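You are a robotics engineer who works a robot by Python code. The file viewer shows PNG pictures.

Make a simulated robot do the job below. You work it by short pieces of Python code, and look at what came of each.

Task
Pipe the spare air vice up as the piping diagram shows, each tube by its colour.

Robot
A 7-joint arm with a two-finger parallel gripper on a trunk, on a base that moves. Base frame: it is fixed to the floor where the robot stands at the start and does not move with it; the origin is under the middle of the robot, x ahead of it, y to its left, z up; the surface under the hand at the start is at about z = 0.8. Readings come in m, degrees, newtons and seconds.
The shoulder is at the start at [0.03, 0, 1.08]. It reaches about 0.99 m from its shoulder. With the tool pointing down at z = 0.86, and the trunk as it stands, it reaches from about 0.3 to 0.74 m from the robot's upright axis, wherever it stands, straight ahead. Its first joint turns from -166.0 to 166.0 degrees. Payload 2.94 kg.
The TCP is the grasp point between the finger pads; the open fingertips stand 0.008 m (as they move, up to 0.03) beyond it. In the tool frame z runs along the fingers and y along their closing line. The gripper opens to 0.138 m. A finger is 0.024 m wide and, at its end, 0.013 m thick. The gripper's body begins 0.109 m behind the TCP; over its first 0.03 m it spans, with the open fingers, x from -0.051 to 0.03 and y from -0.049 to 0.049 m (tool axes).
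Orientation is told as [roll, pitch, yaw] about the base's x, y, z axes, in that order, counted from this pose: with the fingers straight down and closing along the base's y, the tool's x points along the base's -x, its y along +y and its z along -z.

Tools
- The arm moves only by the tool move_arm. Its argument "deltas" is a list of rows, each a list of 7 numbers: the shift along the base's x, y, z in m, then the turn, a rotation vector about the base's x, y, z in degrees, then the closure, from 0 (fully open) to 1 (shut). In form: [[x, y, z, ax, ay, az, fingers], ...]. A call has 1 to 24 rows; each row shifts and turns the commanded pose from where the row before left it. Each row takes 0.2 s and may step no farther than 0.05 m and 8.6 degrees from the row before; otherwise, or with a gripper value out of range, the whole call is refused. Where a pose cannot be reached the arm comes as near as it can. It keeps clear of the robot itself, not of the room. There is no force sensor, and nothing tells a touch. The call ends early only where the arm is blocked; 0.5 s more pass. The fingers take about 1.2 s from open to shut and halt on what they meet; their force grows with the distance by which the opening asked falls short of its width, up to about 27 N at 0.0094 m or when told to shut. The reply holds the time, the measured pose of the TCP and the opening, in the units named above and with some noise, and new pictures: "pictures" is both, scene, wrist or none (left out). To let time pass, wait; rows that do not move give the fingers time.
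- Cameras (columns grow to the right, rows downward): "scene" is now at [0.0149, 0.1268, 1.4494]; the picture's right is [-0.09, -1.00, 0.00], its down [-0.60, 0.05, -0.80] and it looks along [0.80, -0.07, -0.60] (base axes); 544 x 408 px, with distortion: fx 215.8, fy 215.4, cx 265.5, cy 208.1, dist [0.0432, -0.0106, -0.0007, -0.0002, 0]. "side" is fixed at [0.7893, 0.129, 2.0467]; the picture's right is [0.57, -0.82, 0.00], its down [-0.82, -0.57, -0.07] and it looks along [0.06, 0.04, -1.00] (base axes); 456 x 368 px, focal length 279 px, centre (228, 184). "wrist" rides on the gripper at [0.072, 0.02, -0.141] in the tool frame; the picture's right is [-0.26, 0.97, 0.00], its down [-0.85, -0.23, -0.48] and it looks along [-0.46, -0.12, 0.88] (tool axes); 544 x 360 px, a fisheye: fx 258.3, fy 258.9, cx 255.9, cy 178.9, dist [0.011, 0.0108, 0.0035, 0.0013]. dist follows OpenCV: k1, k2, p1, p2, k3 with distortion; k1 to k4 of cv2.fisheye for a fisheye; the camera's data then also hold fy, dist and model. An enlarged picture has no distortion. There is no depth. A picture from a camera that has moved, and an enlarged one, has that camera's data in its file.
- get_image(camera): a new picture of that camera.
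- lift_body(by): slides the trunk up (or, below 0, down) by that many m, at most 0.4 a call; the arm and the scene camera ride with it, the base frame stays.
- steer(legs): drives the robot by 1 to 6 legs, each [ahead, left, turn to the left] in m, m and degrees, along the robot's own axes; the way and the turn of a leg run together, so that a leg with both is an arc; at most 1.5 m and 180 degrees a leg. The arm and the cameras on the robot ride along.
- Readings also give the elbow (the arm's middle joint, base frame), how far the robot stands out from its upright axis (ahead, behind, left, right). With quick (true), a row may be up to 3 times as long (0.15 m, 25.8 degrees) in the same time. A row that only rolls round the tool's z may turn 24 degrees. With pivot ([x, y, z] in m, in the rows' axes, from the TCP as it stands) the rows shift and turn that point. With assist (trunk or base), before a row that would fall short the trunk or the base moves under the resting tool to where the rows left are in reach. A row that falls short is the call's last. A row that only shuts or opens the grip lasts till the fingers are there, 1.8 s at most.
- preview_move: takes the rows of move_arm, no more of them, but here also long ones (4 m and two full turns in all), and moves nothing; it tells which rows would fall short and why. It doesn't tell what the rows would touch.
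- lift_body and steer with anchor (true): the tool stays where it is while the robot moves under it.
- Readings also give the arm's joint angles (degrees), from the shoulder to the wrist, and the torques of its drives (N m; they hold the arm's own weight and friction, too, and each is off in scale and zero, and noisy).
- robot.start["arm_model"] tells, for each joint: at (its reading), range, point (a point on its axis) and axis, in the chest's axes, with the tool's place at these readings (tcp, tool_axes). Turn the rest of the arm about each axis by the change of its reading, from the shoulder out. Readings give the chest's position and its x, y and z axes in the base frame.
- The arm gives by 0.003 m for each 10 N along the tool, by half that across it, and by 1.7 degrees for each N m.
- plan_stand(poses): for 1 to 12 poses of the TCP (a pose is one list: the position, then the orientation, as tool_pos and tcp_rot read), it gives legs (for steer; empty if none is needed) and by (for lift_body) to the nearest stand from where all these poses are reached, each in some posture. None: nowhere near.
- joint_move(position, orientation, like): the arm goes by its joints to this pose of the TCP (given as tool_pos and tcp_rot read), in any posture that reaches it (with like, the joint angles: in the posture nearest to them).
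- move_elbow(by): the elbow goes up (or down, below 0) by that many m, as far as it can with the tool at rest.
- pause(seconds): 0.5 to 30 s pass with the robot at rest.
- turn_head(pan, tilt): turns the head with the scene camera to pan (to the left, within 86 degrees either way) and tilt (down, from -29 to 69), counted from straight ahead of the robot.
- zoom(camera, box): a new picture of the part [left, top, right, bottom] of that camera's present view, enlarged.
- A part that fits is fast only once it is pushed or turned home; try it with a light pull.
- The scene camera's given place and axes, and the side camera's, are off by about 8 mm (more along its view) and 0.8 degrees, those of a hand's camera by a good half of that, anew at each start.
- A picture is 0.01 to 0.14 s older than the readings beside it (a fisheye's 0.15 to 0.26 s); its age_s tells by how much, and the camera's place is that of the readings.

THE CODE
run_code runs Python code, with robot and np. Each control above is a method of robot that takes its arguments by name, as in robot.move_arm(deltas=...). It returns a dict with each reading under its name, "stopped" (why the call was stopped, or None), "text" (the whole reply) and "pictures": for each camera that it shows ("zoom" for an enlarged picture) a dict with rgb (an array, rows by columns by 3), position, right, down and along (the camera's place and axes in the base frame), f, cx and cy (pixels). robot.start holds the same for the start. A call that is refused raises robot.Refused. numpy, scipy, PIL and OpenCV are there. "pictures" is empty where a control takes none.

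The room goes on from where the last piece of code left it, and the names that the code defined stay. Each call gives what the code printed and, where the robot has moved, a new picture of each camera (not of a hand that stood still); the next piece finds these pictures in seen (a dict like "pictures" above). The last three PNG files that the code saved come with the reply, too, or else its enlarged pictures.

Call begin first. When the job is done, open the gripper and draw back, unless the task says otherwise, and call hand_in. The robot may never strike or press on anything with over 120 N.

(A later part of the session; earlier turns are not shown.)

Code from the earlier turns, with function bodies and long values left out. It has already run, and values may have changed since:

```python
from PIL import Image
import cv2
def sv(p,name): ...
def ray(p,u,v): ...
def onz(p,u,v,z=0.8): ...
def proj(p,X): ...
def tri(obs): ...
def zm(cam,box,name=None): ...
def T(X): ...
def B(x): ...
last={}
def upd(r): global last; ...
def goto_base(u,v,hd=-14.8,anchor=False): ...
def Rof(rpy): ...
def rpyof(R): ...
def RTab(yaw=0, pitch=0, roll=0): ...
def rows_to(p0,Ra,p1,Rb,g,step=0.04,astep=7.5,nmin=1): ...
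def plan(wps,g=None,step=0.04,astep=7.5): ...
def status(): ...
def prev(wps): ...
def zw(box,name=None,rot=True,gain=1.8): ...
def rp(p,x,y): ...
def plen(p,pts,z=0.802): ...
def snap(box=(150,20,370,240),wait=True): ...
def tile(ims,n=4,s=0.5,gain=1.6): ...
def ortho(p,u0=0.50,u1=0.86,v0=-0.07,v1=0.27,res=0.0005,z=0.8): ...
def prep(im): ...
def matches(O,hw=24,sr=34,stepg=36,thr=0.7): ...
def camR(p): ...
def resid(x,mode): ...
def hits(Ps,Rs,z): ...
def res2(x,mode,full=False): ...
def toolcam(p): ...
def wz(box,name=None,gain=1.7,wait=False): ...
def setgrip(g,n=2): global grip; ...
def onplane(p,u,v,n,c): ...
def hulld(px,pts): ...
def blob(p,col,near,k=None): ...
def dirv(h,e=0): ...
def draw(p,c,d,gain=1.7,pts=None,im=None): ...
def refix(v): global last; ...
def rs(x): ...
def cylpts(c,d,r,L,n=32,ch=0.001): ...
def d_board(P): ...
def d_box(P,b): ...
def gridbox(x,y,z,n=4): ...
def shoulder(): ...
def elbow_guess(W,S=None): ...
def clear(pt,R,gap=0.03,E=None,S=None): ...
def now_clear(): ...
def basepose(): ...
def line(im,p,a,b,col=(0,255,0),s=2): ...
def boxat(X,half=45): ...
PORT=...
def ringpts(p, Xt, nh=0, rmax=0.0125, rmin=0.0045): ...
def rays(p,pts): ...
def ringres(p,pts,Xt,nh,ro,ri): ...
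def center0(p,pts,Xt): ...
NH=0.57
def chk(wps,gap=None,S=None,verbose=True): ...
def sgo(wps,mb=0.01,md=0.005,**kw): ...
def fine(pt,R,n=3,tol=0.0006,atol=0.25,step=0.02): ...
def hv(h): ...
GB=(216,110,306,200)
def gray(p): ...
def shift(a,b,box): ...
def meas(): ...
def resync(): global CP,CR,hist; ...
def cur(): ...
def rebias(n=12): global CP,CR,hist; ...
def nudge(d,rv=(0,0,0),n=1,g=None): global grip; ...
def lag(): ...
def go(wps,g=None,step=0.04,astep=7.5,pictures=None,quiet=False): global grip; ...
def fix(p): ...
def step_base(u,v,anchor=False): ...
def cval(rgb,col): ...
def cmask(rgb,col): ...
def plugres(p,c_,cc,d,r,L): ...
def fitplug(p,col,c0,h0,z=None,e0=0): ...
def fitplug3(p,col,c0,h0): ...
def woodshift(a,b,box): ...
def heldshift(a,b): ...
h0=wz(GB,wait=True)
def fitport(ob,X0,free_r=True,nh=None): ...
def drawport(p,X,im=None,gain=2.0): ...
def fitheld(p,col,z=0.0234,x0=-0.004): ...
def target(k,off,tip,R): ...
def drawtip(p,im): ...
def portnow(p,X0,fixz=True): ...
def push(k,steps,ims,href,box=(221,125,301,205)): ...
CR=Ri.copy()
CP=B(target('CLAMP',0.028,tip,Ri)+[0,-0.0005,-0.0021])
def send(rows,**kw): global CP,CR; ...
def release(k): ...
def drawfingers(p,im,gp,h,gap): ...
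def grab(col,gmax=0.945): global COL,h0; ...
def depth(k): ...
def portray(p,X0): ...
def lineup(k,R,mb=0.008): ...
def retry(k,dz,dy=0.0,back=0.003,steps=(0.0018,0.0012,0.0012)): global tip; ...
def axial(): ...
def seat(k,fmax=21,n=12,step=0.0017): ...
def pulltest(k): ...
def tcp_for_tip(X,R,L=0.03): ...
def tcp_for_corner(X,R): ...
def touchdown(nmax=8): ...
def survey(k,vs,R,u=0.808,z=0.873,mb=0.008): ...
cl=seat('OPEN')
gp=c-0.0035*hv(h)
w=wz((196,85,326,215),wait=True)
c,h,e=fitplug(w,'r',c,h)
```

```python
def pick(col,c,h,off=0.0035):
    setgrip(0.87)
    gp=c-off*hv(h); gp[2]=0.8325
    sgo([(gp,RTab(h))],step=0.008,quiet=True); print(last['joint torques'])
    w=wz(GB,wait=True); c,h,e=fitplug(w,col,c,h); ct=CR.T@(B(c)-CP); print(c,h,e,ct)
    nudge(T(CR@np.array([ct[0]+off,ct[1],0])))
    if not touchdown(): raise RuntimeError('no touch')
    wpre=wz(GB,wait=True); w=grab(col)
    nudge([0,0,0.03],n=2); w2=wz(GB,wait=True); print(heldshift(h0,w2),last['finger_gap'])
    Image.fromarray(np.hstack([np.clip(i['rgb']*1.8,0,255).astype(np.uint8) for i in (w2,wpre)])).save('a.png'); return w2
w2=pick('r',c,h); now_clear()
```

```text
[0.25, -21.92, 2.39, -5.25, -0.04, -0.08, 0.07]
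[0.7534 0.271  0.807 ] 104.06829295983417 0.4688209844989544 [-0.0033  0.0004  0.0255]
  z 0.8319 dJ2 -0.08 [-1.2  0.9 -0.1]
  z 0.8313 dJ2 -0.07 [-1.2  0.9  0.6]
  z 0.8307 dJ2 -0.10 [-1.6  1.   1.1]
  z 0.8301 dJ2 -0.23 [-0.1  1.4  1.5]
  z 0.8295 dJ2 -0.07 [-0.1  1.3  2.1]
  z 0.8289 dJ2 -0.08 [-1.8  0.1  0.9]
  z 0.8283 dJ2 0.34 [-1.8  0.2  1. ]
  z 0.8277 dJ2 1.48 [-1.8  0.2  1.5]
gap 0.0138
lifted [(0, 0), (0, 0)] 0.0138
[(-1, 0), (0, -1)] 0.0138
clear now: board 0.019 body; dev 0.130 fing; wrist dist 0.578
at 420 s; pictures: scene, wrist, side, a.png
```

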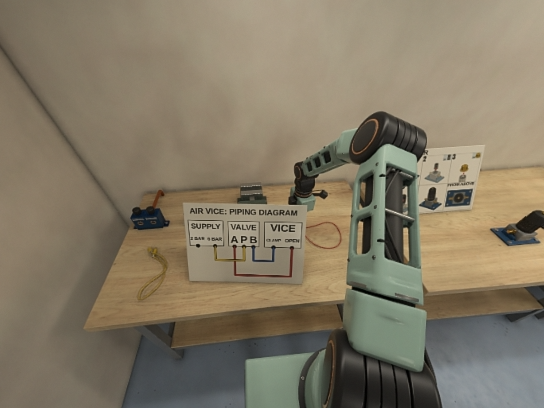

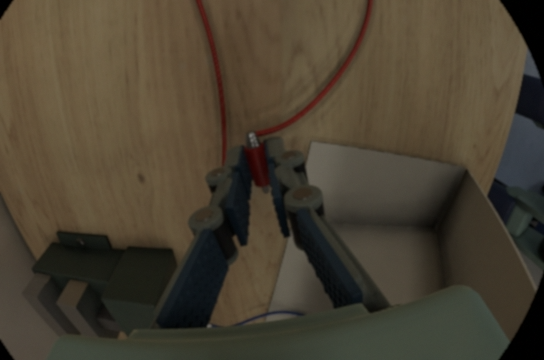

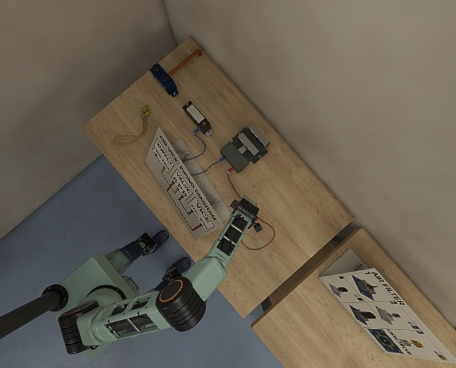

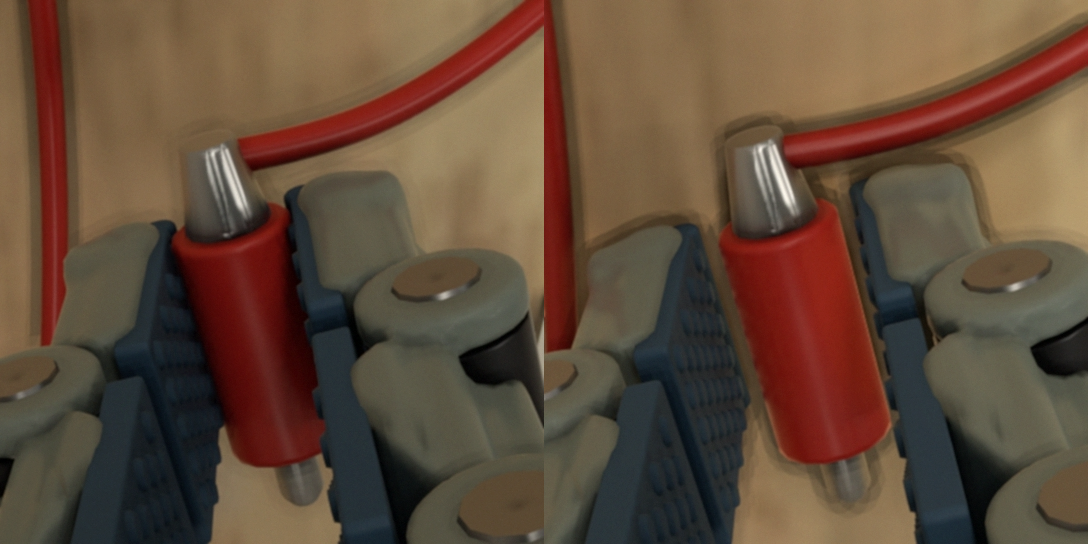

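```python
tip=onplane(toolcam(w2),303,505,[0,0,1],0.0222); print(tip)
sgo([([0.785,0.27,0.89],RTab(95,0)),([0.803,0.32,0.92],RTab(85,0)),([0.803,0.48,0.94],RTab(75,0))],step=0.02)
r=step_base(0.155,0.68,anchor=True); now_clear()
Ri=RTab(NH,0,-5)
sgo([([0.803,0.58,0.98],RTab(70,0)),([0.808,0.66,1.0],RTab(50,0,-10)),([0.808,0.76,1.0],RTab(NH,0,-10)),([0.808,0.80,0.92],Ri),([0.808,0.81,0.875],Ri)],step=0.02,mb=0.015); now_clear(); rebias()
print(heldshift(h0,wz(GB,wait=True)),last['finger_gap'])
a=zm('side',[150,90,290,230],'b.png')
```

```text
[-0.0285 -0.0007  0.0222]
tcp uvz [0.803 0.48  0.94 ] heading 75.0 toolz [-0.  0. -1.] gap 0.0138 q [-3.1, 60.5, 21.0, 64.8, -21.1, 58.7, -50.3] elbow [0.5145 0.3584 1.3713] t 423.7
  read-cmd mm [-2.5  0.3  0.5]
base (array([0.1552, 0.6768, 1.2187]), np.float64(-14.992312004866793)) [0.702, 0.283, 0.283, 0.286]
tcp uvz [0.8013 0.4784 0.9406] heading 75.4 toolz [-0.0106  0.001  -0.9999] gap 0.0138 q [27.8, 62.8, 21.2, 59.8, -21.6, 61.4, -82.4] elbow [0.4875 0.5314 1.3526] t 431.1
clear now: board 0.046 body; dev 0.040 fing; wrist dist 0.650
tcp uvz [0.808 0.81  0.875] heading 0.6 toolz [ 0.0009 -0.0872 -0.9962] gap 0.0138 q [-13.5, 66.3, 2.0, 61.4, -8.7, 53.7, 18.9] elbow [0.5199 0.7555 1.3318] t 437.4
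  read-cmd mm [-0.7  0.4  0.4]
clear now: board 0.094 body; dev 0.026 fing; wrist dist 0.646
rebias mm [-0.   0.  -0.2] deg [-0.1  -0.13 -0.08] n 3
[(-2, 1), (-1, -1)] 0.0138
at 438 s; pictures: scene, wrist, side, b.png
```

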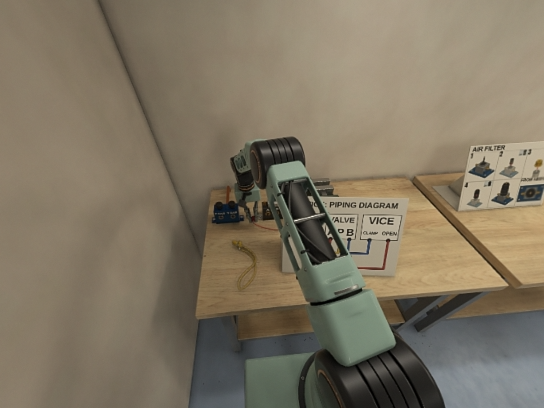

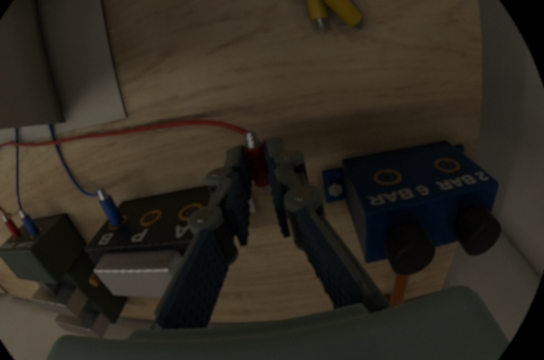

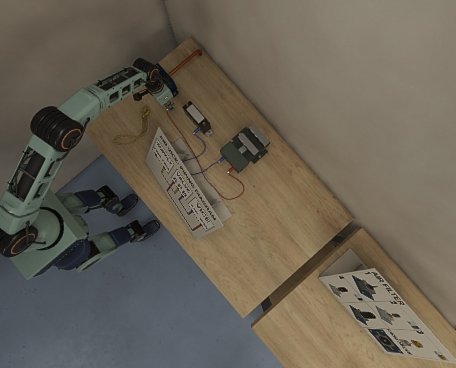

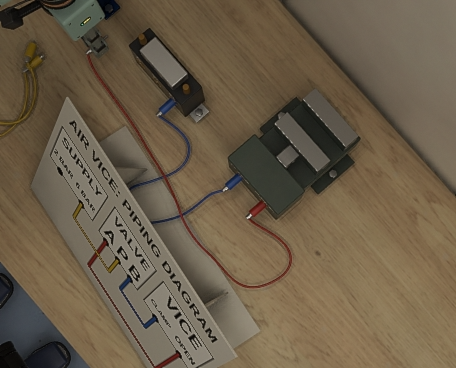

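```python
p=wz(boxat(PORT['S6'],30)); x,e=fitport([p],np.array([.844,.90,.847]),False); print('S6',x,e); PORT['S6']=x[:3]
survey('A',[0.83,0.845],Ri)
def ringpts(p,Xt,nh=0):
    f=cv2.GaussianBlur(p['rgb'].astype(np.float32),(0,0),0.8); s=f.sum(2)+12
    a=(f[...,0]-f[...,2]); m=((a/s>0.30)&(f[...,0]>f[...,1]*1.2)&(f[...,1]>0.5*f[...,0]))
    c=proj(p,B(Xt))[0]; sc_=p['f']/np.linalg.norm(B(Xt)-p['position'])
    yy,xx=np.mgrid[:m.shape[0],:m.shape[1]]; nearm=np.hypot(xx-c[0],yy-c[1])<sc_*0.016
    if last['finger_gap']<0.016 and last['finger_gap']>0.01:
        hp=cv2.convexHull(proj(toolcam(p),cylpts(tip+[0.024,0,0],np.array([-1.,0,0]),0.0076,0.032)).astype(np.float32)); mk=np.zeros(m.shape,np.uint8); cv2.fillConvexPoly(mk,np.round(hp).astype(np.int32),1); nearm&=mk==0
    m&=nearm
    if m.sum()<100: return None
    thr=(np.median(a[m])+np.percentile(a[nearm],30))/2
    m2=cv2.resize((a*(cv2.dilate(m.astype(np.uint8),np.ones((7,7),np.uint8))>0)).astype(np.float32),None,fx=3,fy=3,interpolation=cv2.INTER_LINEAR)>thr
    cs=cv2.findContours(m2.astype(np.uint8),cv2.RETR_LIST,cv2.CHAIN_APPROX_NONE)[0]
    cs=[c_[::4,0] for c_ in cs if len(c_)>90]
    if not cs: return None
    return (np.concatenate(cs)+0.5)/3-0.5
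lineup('A',Ri)
```

```text
S6 [0.8443 0.9011 0.8469 0.693  0.0112 0.008 ] 0.060403896731178255
A 0.83 [0.8454 0.7391 0.8472 0.7414 0.0111 0.0081] 0.047
A 0.845 [0.8456 0.7386 0.8471 0.7032 0.0111 0.0081] 0.047
[0.8455 0.7388 0.8471]
shift [0.4 0.4 0.2] 0.103
depth -0.0 [-1.2  1.5  0.3] [0.51, -24.16, -0.76, -6.86, -0.11, 0.04, -0.01]
depth 1.2 [-2.   0.6 -0. ] [0.49, -24.48, -0.69, -6.83, -0.09, 0.03, 0.02]
depth 2.4 [-2.1  0.5  0.6] [0.53, -24.47, -0.59, -6.99, -0.08, 0.0, 0.02]
clear now: board 0.061 cam; dev 0.014 fing; wrist dist 0.645
at 446 s; pictures: scene, wrist, side, b.png, a.png
```

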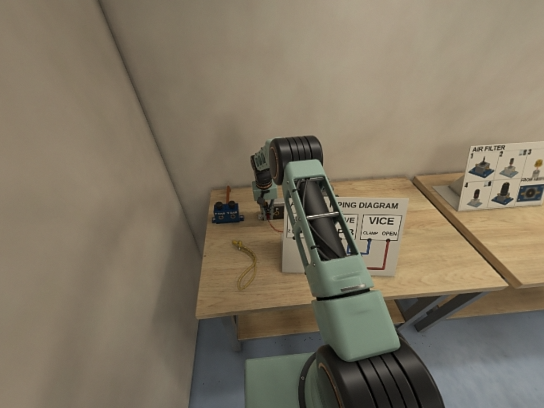

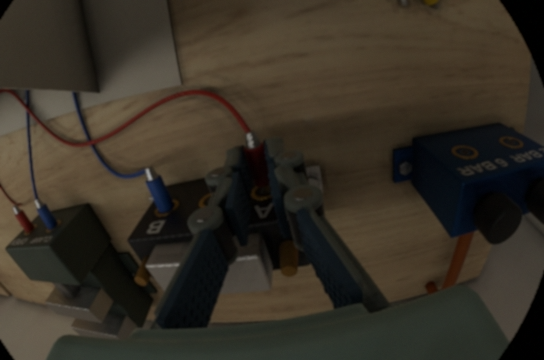

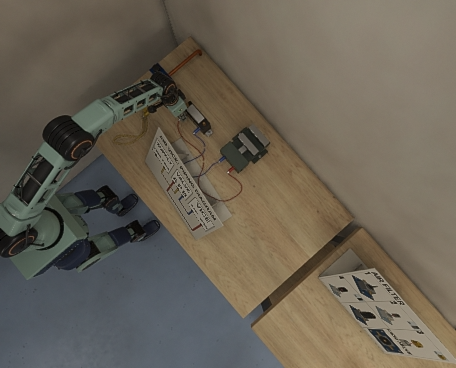

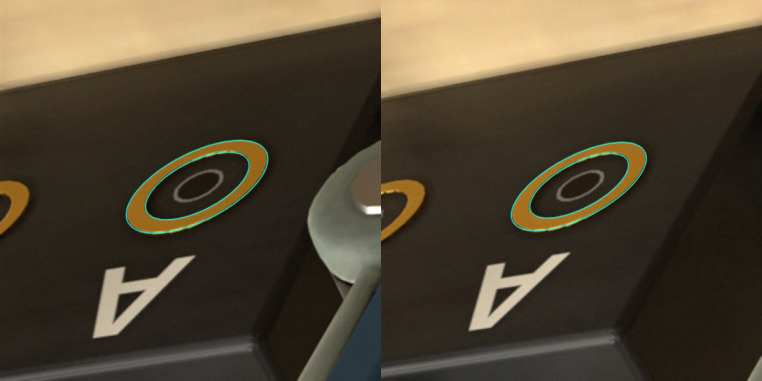

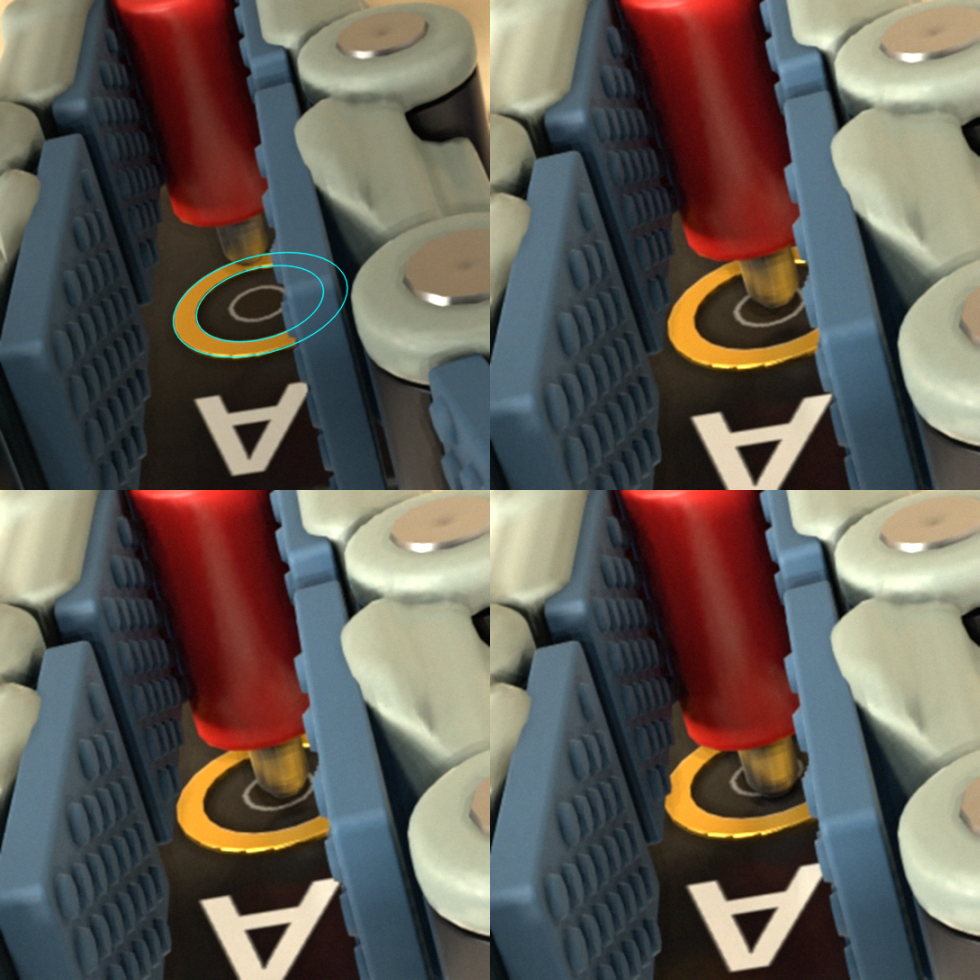

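```python
retry('A',-0.002,0.0004,back=0.002,steps=(0.002,0.0012,0.0015))
```

```text
depth 2.4 [-1.6 -0.1 -0.6] [-0.83, -25.54, 0.54, -7.77, 0.27, -0.39, -0.04]
depth 3.6 [-1.2 -0.6  0.2] [-0.71, -26.66, 0.18, -8.4, 0.14, -0.86, -0.03]
depth 5.1 [-1.3  0.5  0.4] [-0.6, -26.87, 0.1, -8.89, 0.11, -1.19, -0.07]
at 450 s; pictures: scene, wrist, side, a.png
```

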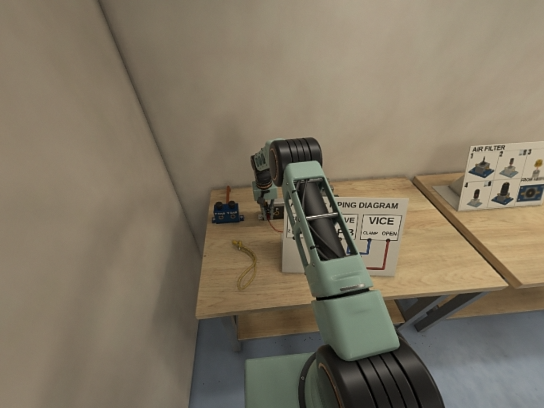

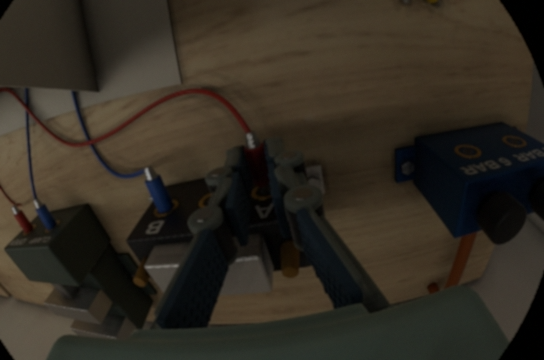

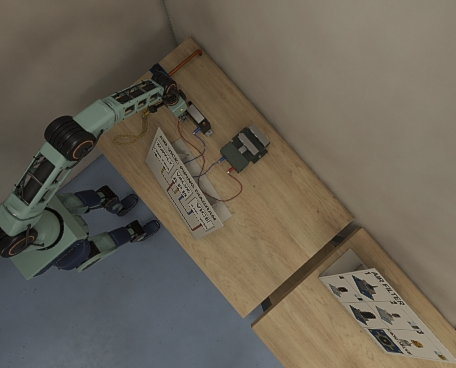

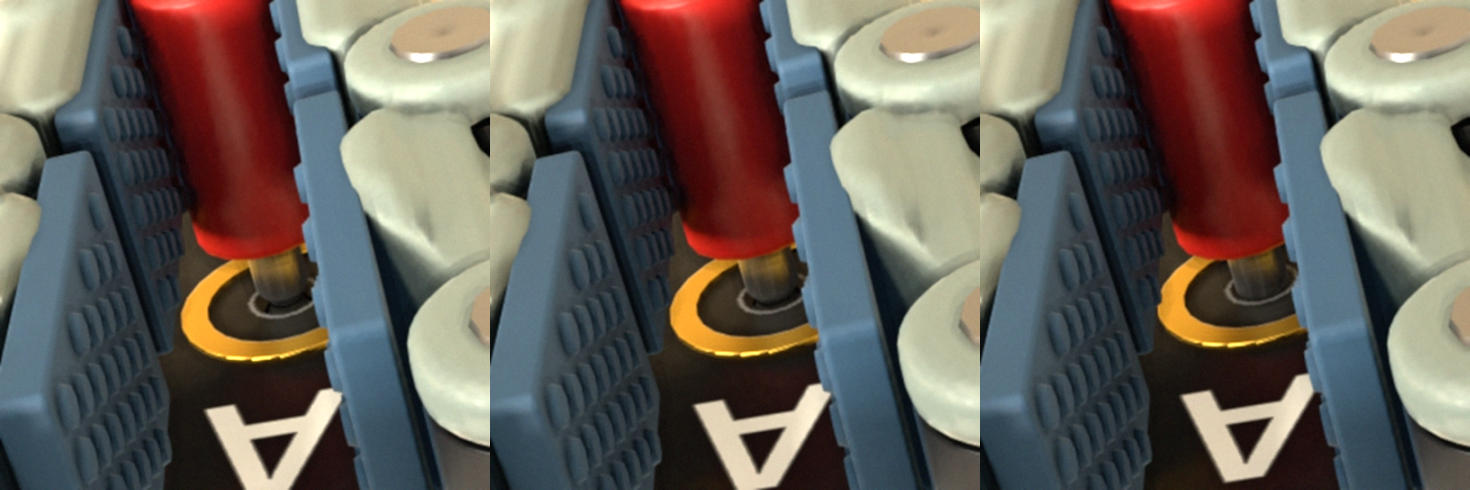

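```python
nudge([0,0.0004,-0.0003])
cl=seat('A'); print(cl)
if cl:
    ok,a,b=pulltest('A'); Image.fromarray(tile([a['rgb'],b['rgb']],n=2,s=0.8,gain=2.8)).save('b.png')
```

```text
depth 6.8 F 5.8 slip (0, 0) lag [-2.4 -1.6 -0.2] 0.0138 [-0.45, -27.61, 0.21, -9.72, 0.05, -1.7, -0.05]
depth 8.5 F 8.1 slip (0, 0) lag [-2.  -2.   1.1] 0.0138 [-1.16, -26.84, 0.81, -10.3, 0.21, -2.38, -0.1]
depth 10.2 F 9.1 slip (0, 0) lag [-3.5 -2.1  1.1] 0.0138 [-1.18, -26.81, 0.81, -10.37, 0.23, -2.69, -0.1]
depth 11.9 F 12.0 slip (0, 0) lag [-5.6 -0.1  1.2] 0.0138 [-0.93, -28.44, 0.68, -11.82, 0.03, -3.54, -0.07]
depth 13.6 F 14.0 slip (0, 0) lag [-6.9 -0.1  1.2] 0.0138 [-0.76, -28.27, 0.51, -12.08, -0.01, -4.12, -0.1]
depth 15.3 F 16.1 slip (0, 0) lag [-7.7  0.4 -0.3] 0.0138 [-0.43, -29.7, 0.09, -13.46, -0.2, -4.76, -0.08]
depth 17.0 F 12.5 slip (0, 0) lag [-5.5  0.5  0.1] 0.0138 [-0.63, -28.34, 0.19, -12.14, -0.09, -3.7, -0.06]
True
push F 12.8
depth 11.5 F 1.4 [-0.1  0.4 -0.1]
depth 10.0 F -0.6 [ 1.4  0.4 -0.1]
depth 8.5 F -4.0 [ 2.8  0.5 -0.2]
depth 7.0 F -5.9 [ 4.2  0.5 -0.3]
holds -2.2711864406779663
at 461 s; pictures: scene, wrist, side, a.png, b.png
```

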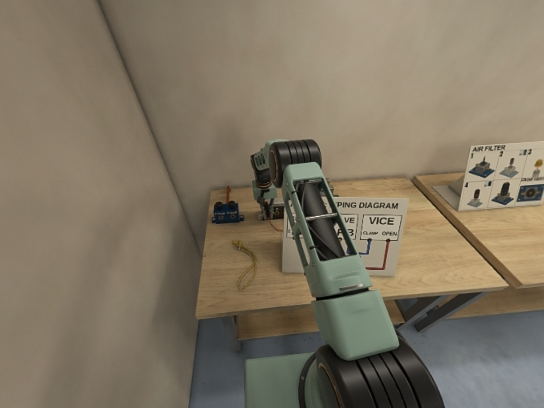

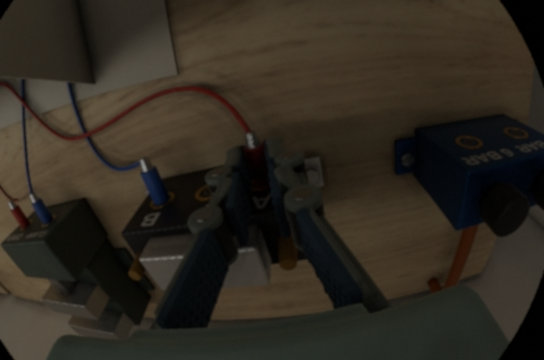

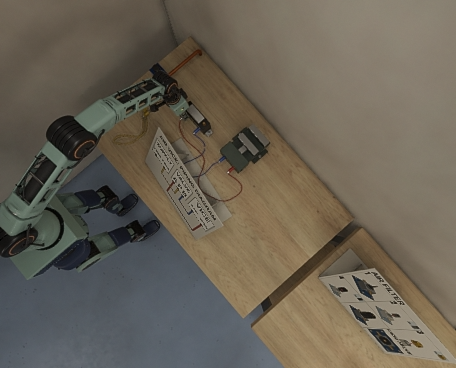

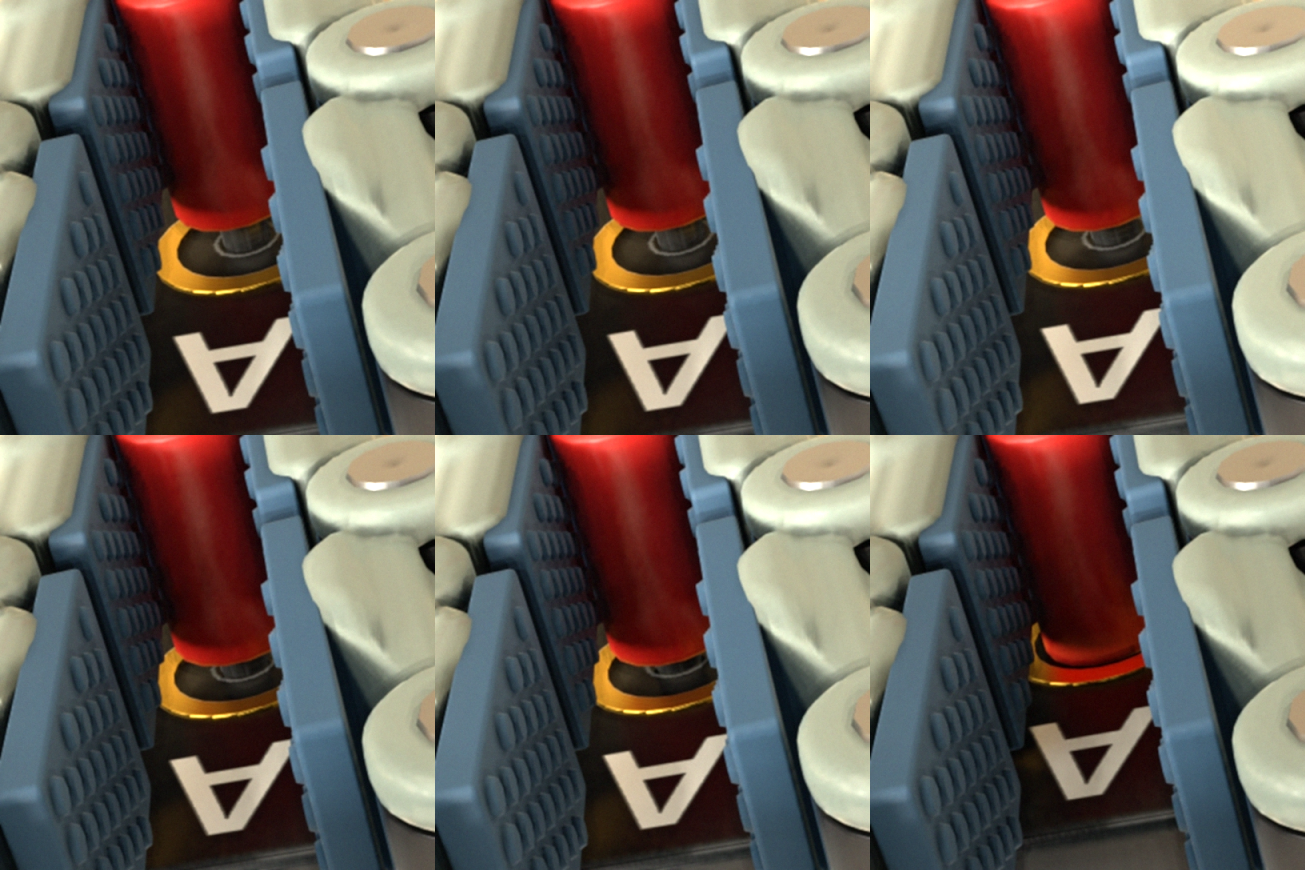

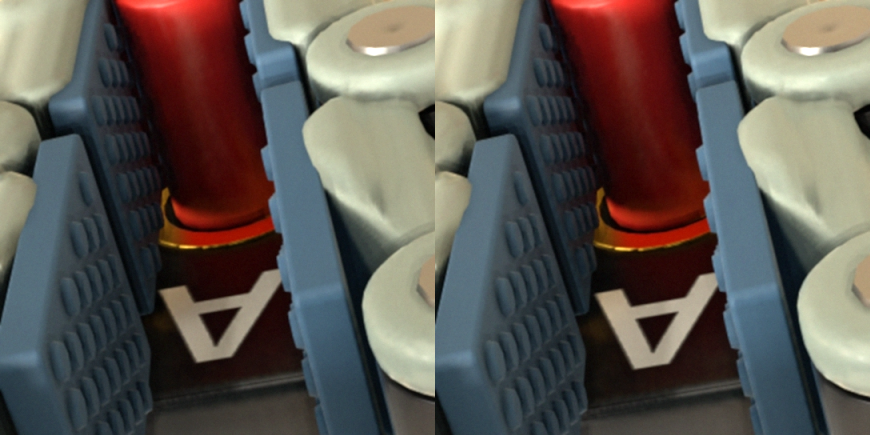

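```python
nudge(hv(NH)*0.001); setgrip(0.83,2); up=-T(CR[:,2]); p=T(CP)
sgo([(p+[-0.005,0,0],None),(p+[-0.005,0,0]+up*0.035,None)],md=-1,step=0.015)
sgo([([0.812,0.79,0.905],None)],md=0.003,quiet=True)
p=wz(boxat(PORT['P'],40),wait=True); x,e=fitport([p],PORT['P'],False); print('P',x,e); Image.fromarray(drawport(p,x[:3],gain=2.6)).save('b.png')
sgo([([0.76,0.86,0.92],RTab(15,0)),([0.705,0.885,0.875],RTab(45,0))]); rebias(5); setgrip(0.65)
w=wz((196,85,326,215),'a.png',wait=True)
a=zm('side',[130,95,165,130],'c.png')
```

```text
tcp uvz [0.8229 0.7446 0.902 ] heading 0.6 toolz [ 0.0009 -0.0872 -0.9962] gap 0.0235 q [-7.4, 63.7, 2.1, 61.5, -8.3, 55.8, 12.2] elbow [0.5204 0.7223 1.3469] t 463.3
  read-cmd mm [-1.5  0.8 -0.5]
P [0.8474 0.6953 0.8452 0.6017 0.0111 0.0081] 0.04346779120261869
tcp uvz [0.705 0.885 0.875] heading 45.0 toolz [ 0. -0. -1.] gap 0.0235 q [-12.5, 55.4, 14.3, 86.6, -18.5, 40.4, -10.1] elbow [0.489  0.7487 1.392 ] t 466.7
  read-cmd mm [-2.1  0.  -0.3]
rebias mm [-0.8  0.5 -0.1] deg [-0.07 -0.06 -0.08] n 5
at 468 s; pictures: scene, wrist, side, b.png, a.png, c.png
```

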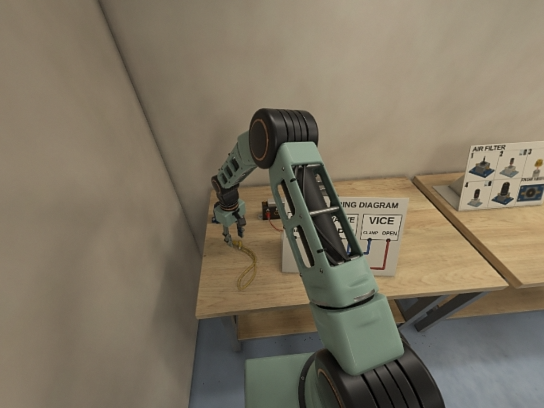

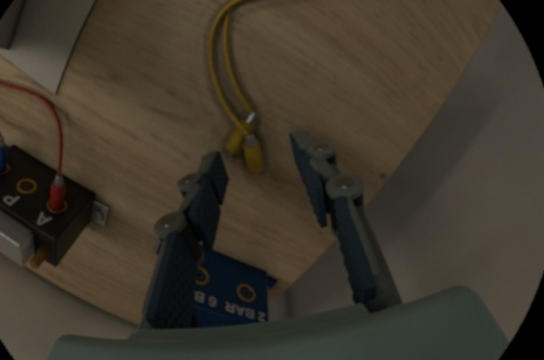

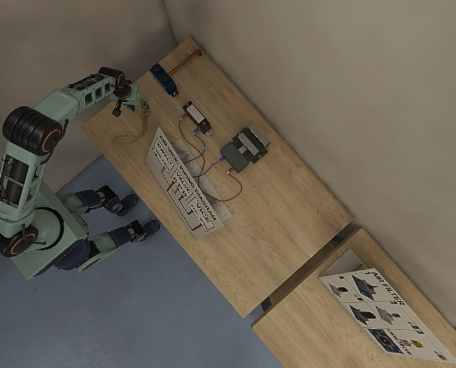

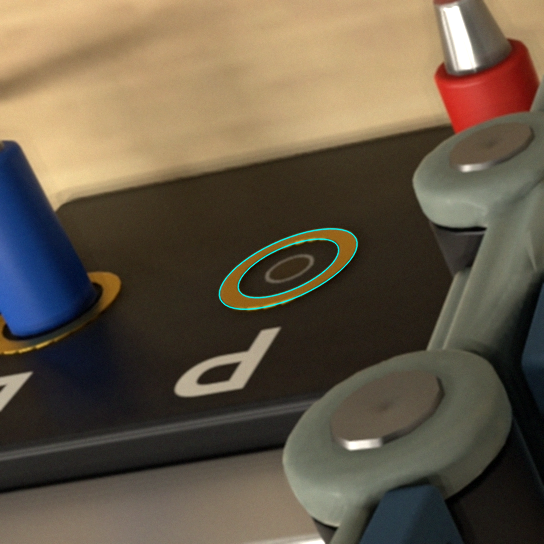

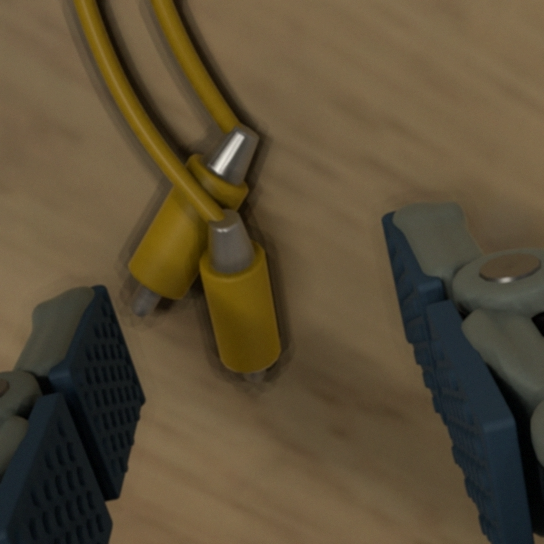

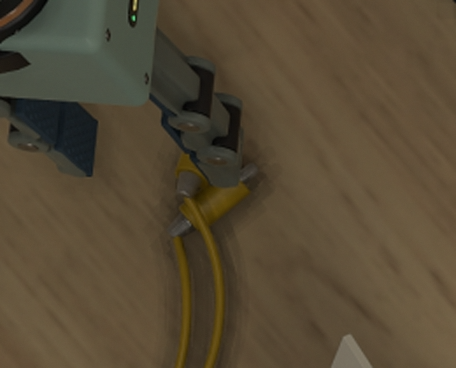

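```python
PORT['P']=np.array([0.8462,0.6962,0.8465])
fr=T(onz(w,250,350,0.808)); re=T(onz(w,233,266,0.8175)); d=fr-re; print(fr,re,np.linalg.norm(d),np.degrees(np.arctan2(d[1],d[0])))
y2=T(onz(w,188,228,0.807)); y2n=T(onz(w,141,315,0.807)); print(y2,y2n)
h=np.degrees(np.arctan2(d[1],d[0])); gp=fr+hv(h)*0.001
Image.fromarray(drawfingers(w,np.clip(w['rgb']*1.8,0,255).astype(np.uint8),gp,h,0.02)).save('a.png')
```

```text
[0.7287 0.8983 0.808 ] [0.7099 0.8832 0.8175] 0.02592936392330227 38.81377024809092
[0.7109 0.8725 0.807 ] [0.734  0.8732 0.807 ]
at 468 s; pictures: a.png
```

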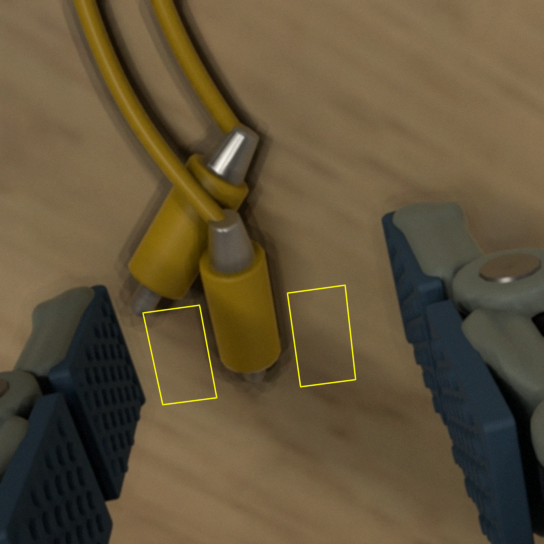

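```python
setgrip(0.85); gp=fr+hv(h)*0.002; gp[2]=0.85
sgo([(gp,RTab(h))],quiet=True); gp[2]=0.8315; sgo([(gp,RTab(h))],step=0.006,quiet=True); print(last['joint torques'],lag())
ims=[wz(GB,wait=True)['rgb']]
setgrip(0.89,2); setgrip(0.925,2); print(last['finger_gap']); ims.append(wz(GB,wait=True)['rgb'])
nudge([0,0,0.005],n=2); nudge(hv(55)*0.045,n=6); ims.append(wz(GB,wait=True)['rgb']); print(last['finger_gap'])
nudge([0,0,-0.005],n=2); setgrip(0.87,3); upd(robot.pause(seconds=1)); ims.append(wz(GB,wait=True)['rgb'])
nudge(-hv(h)*0.015+[0,0,0.035],n=3)
Image.fromarray(tile(ims,n=4,s=0.6,gain=1.8)).save('b.png')
setgrip(0.6); w=wz((176,55,336,215),'a.png',wait=True)
```

```text
[0.54, -22.51, 0.86, -5.99, 0.0, -0.08, 0.03] [ 1.8 -0.3  1. ]
0.0142
0.0142
at 482 s; pictures: scene, wrist, side, b.png, a.png
```

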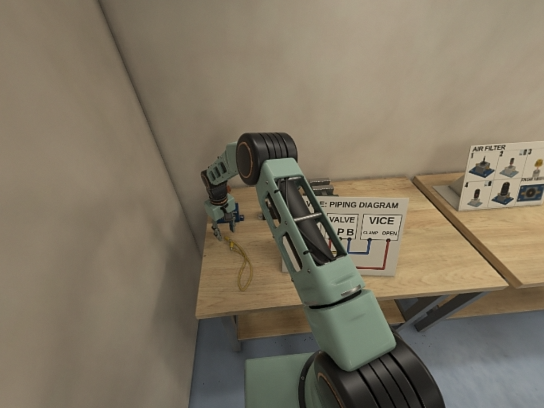

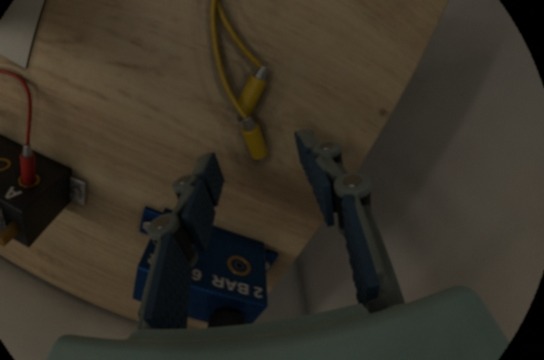

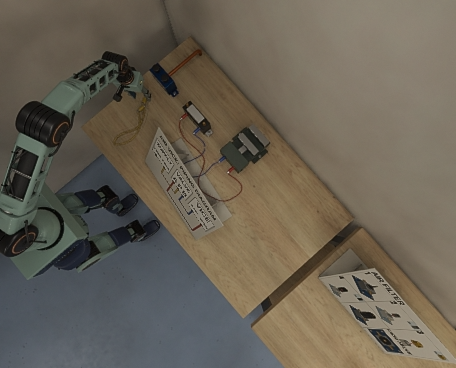

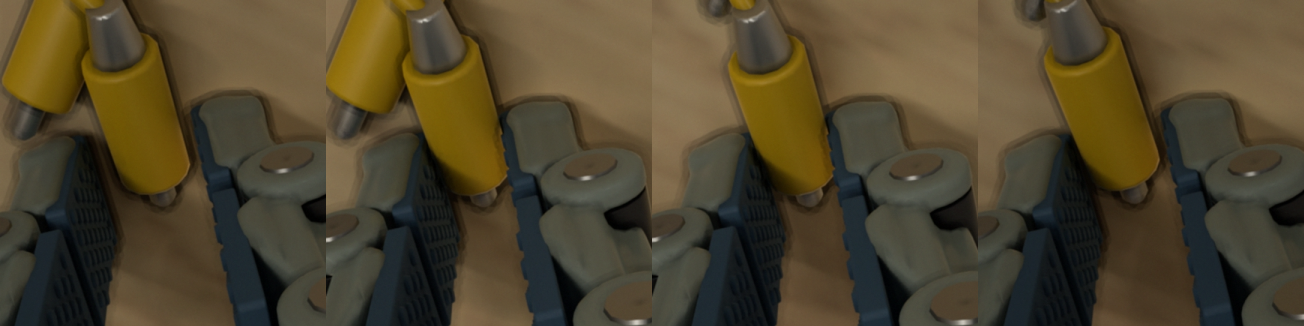

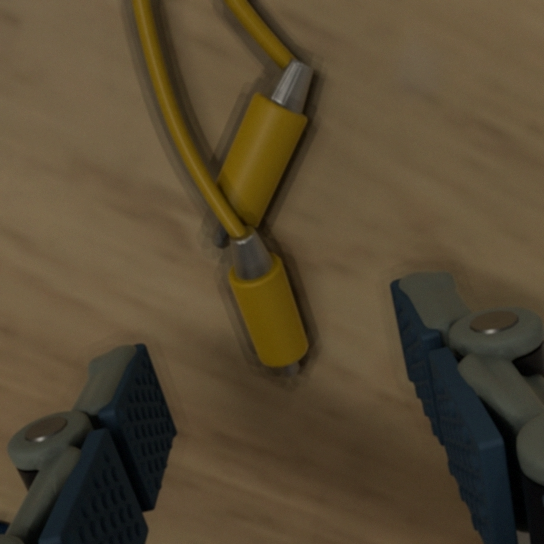

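```python
fr=T(onz(w,283,350,0.808)); re=T(onz(w,256,274,0.815)); d=fr-re; h=np.degrees(np.arctan2(d[1],d[0])); print(fr,re,np.linalg.norm(d),h)
setgrip(0.84); gp=fr-hv(h)*0.009; gp[2]=0.85
sgo([(gp,RTab(h))],quiet=True); gp[2]=0.8315; sgo([(gp,RTab(h))],step=0.006,quiet=True); print(last['joint torques'],lag())
ims=[wz(GB,wait=True)['rgb']]
setgrip(0.89,2); setgrip(0.935,2); print(last['finger_gap']); ims.append(wz(GB,wait=True)['rgb'])
nudge([0,0,0.04],n=4)
sgo([([0.745,0.825,0.87],RTab(5,0)),([0.745,0.825,0.8335],RTab(5,0))],step=0.01); ims.append(wz(GB,wait=True)['rgb']); print(last['finger_gap'],last['joint torques'])
setgrip(0.87,3); upd(robot.pause(seconds=1)); ims.append(wz(GB,wait=True)['rgb'])
nudge([0,0,0.03],n=3)
Image.fromarray(tile(ims,n=4,s=0.6,gain=1.8)).save('b.png')
setgrip(0.6); w=wz((196,75,336,215),'a.png',wait=True)
```

```text
[0.7541 0.9334 0.808 ] [0.7356 0.9173 0.815 ] 0.02552049939736412 40.93478359454024
[0.35, -24.11, 0.91, -6.06, -0.02, -0.07, 0.02] [-1.4 -0.2  1. ]
0.014
tcp uvz [0.745  0.825  0.8335] heading 5.0 toolz [-0. -0. -1.] gap 0.014 q [-11.6, 61.8, 5.3, 79.6, -7.3, 39.0, 14.3] elbow [0.5115 0.7455 1.3572] t 491.9
  read-cmd mm [ 0.5 -0.1  0.9]
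0.014 [0.79, -22.58, 0.08, -5.86, 0.05, 0.08, 0.0]
at 497 s; pictures: scene, wrist, side, b.png, a.png
```

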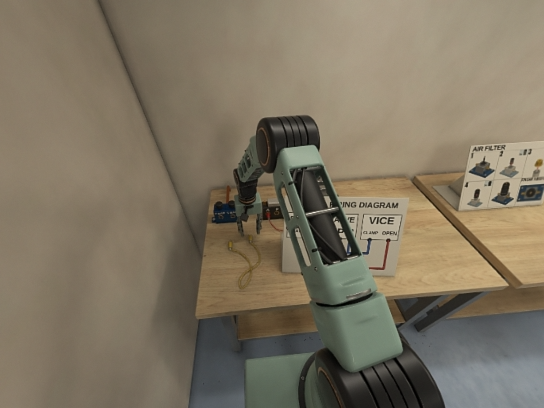

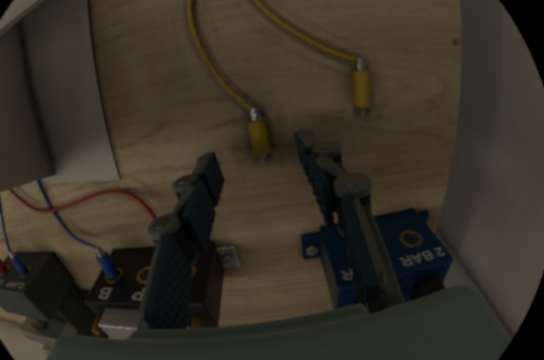

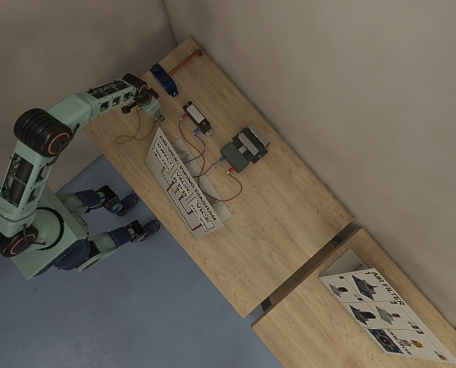

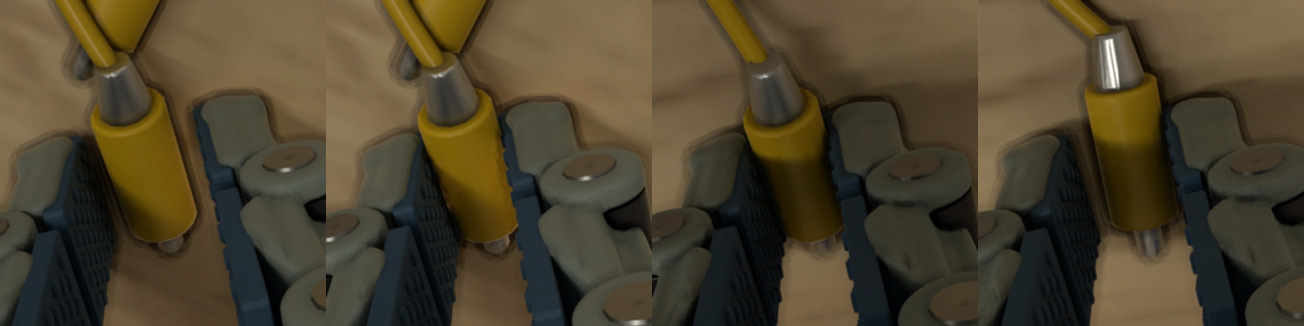

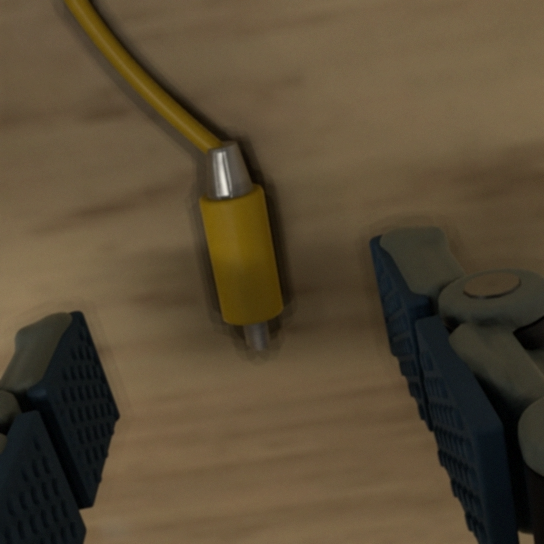

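```python
c,h,e=fitplug(w,'y',T(onz(w,243,258,.807)),0); print(c,h,e)
Image.fromarray(np.hstack([drawfingers(w,draw(w,B(c),dirv(h)),c-0.0035*hv(h),h,0.018),np.repeat(cmask(w['rgb'],'y')[...,None],3,2).astype(np.uint8)*255])).save('a.png')
```

```text
[0.7401 0.827  0.807 ] 0.6252348085530398 0.8528460324314586
at 497 s; pictures: a.png
```

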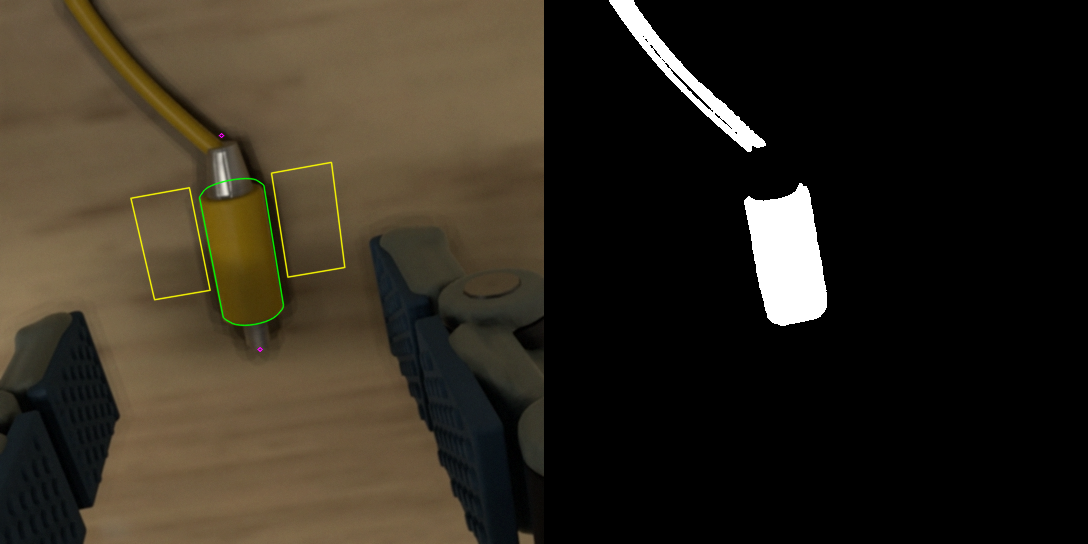

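```python
sgo([([c[0]-0.0035,c[1],0.855],RTab(h))],quiet=True)
w2=pick('y',c,h); now_clear()
```

```text
[0.71, -22.84, -0.25, -5.57, 0.0, -0.1, -0.05]
[0.7398 0.8276 0.807 ] 0.46178289537224154 1.754647349728796 [-0.0033  0.0006  0.0255]
  z 0.8319 dJ2 -0.16 [-0.2 -0.   0.8]
  z 0.8313 dJ2 -0.25 [ 0.4 -0.9  1.9]
  z 0.8307 dJ2 -0.18 [ 0.4 -0.5  0.9]
  z 0.8301 dJ2 0.00 [ 0.4 -0.5  1.5]
  z 0.8295 dJ2 -0.27 [-0.9 -0.3  1.6]
  z 0.8289 dJ2 -0.10 [-0.9 -0.3  2.2]
  z 0.8283 dJ2 0.04 [-0.5  0.1  1.7]
  z 0.8277 dJ2 -0.14 [-0.5  0.1  2.3]
Traceback (most recent call last):
  File "code88", line 3, in <module>
    w2=pick('y',c,h); now_clear()
  File "code78", line 8, in pick
    if not touchdown(): raise RuntimeError('no touch')
                        ^^^^^^^^^^^^^^^^^^^^^^^^^^^^^^
RuntimeError: no touch
at 509 s; pictures: scene, wrist, side, 1077_zoom.png
```

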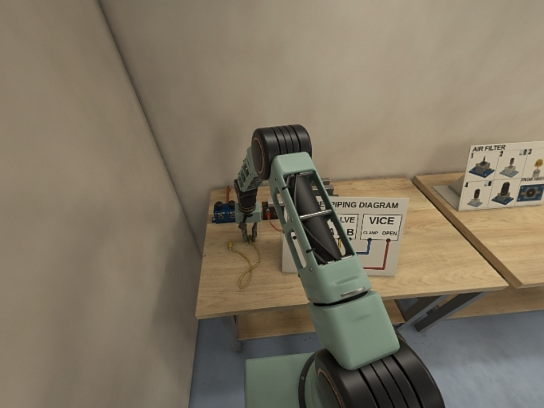

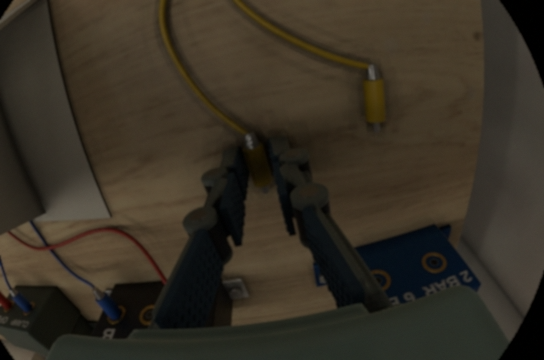

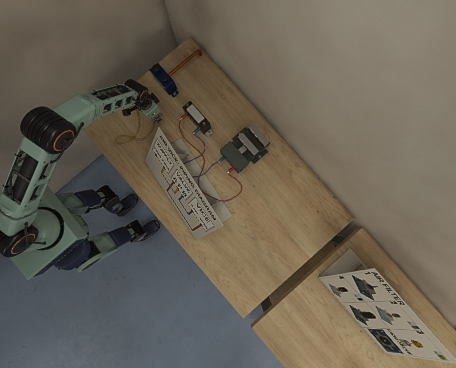

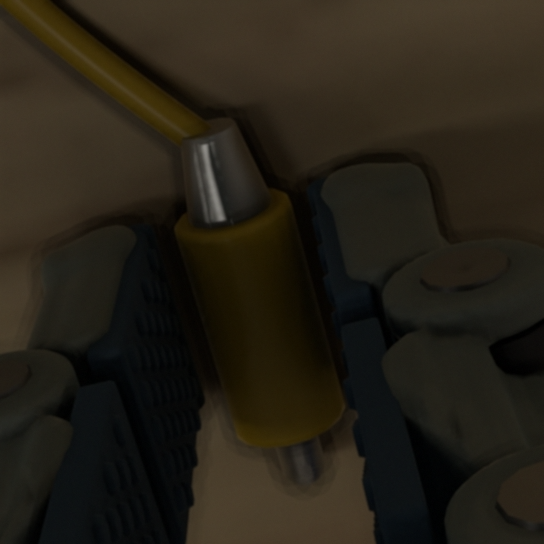

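```python
if not touchdown(6): raise RuntimeError('no touch')
wpre=wz(GB,wait=True); w=grab('y')
nudge([0,0,0.03],n=2); w2=wz(GB,wait=True); print(heldshift(h0,w2),last['finger_gap'])
Image.fromarray(np.hstack([np.clip(i['rgb']*2.5,0,255).astype(np.uint8) for i in (w2,wpre)])).save('a.png')
```

```text
z 0.8271 dJ2 -0.12 [0.1 0.1 2.1]
  z 0.8265 dJ2 0.23 [0.1 0.1 2.7]
  z 0.8259 dJ2 1.45 [0.1 0.1 3.3]
gap 0.0136
lifted [(0, 0), (0, 0)] 0.0136
[(0, 0), (0, 0)] 0.0136
at 519 s; pictures: scene, wrist, side, a.png
```

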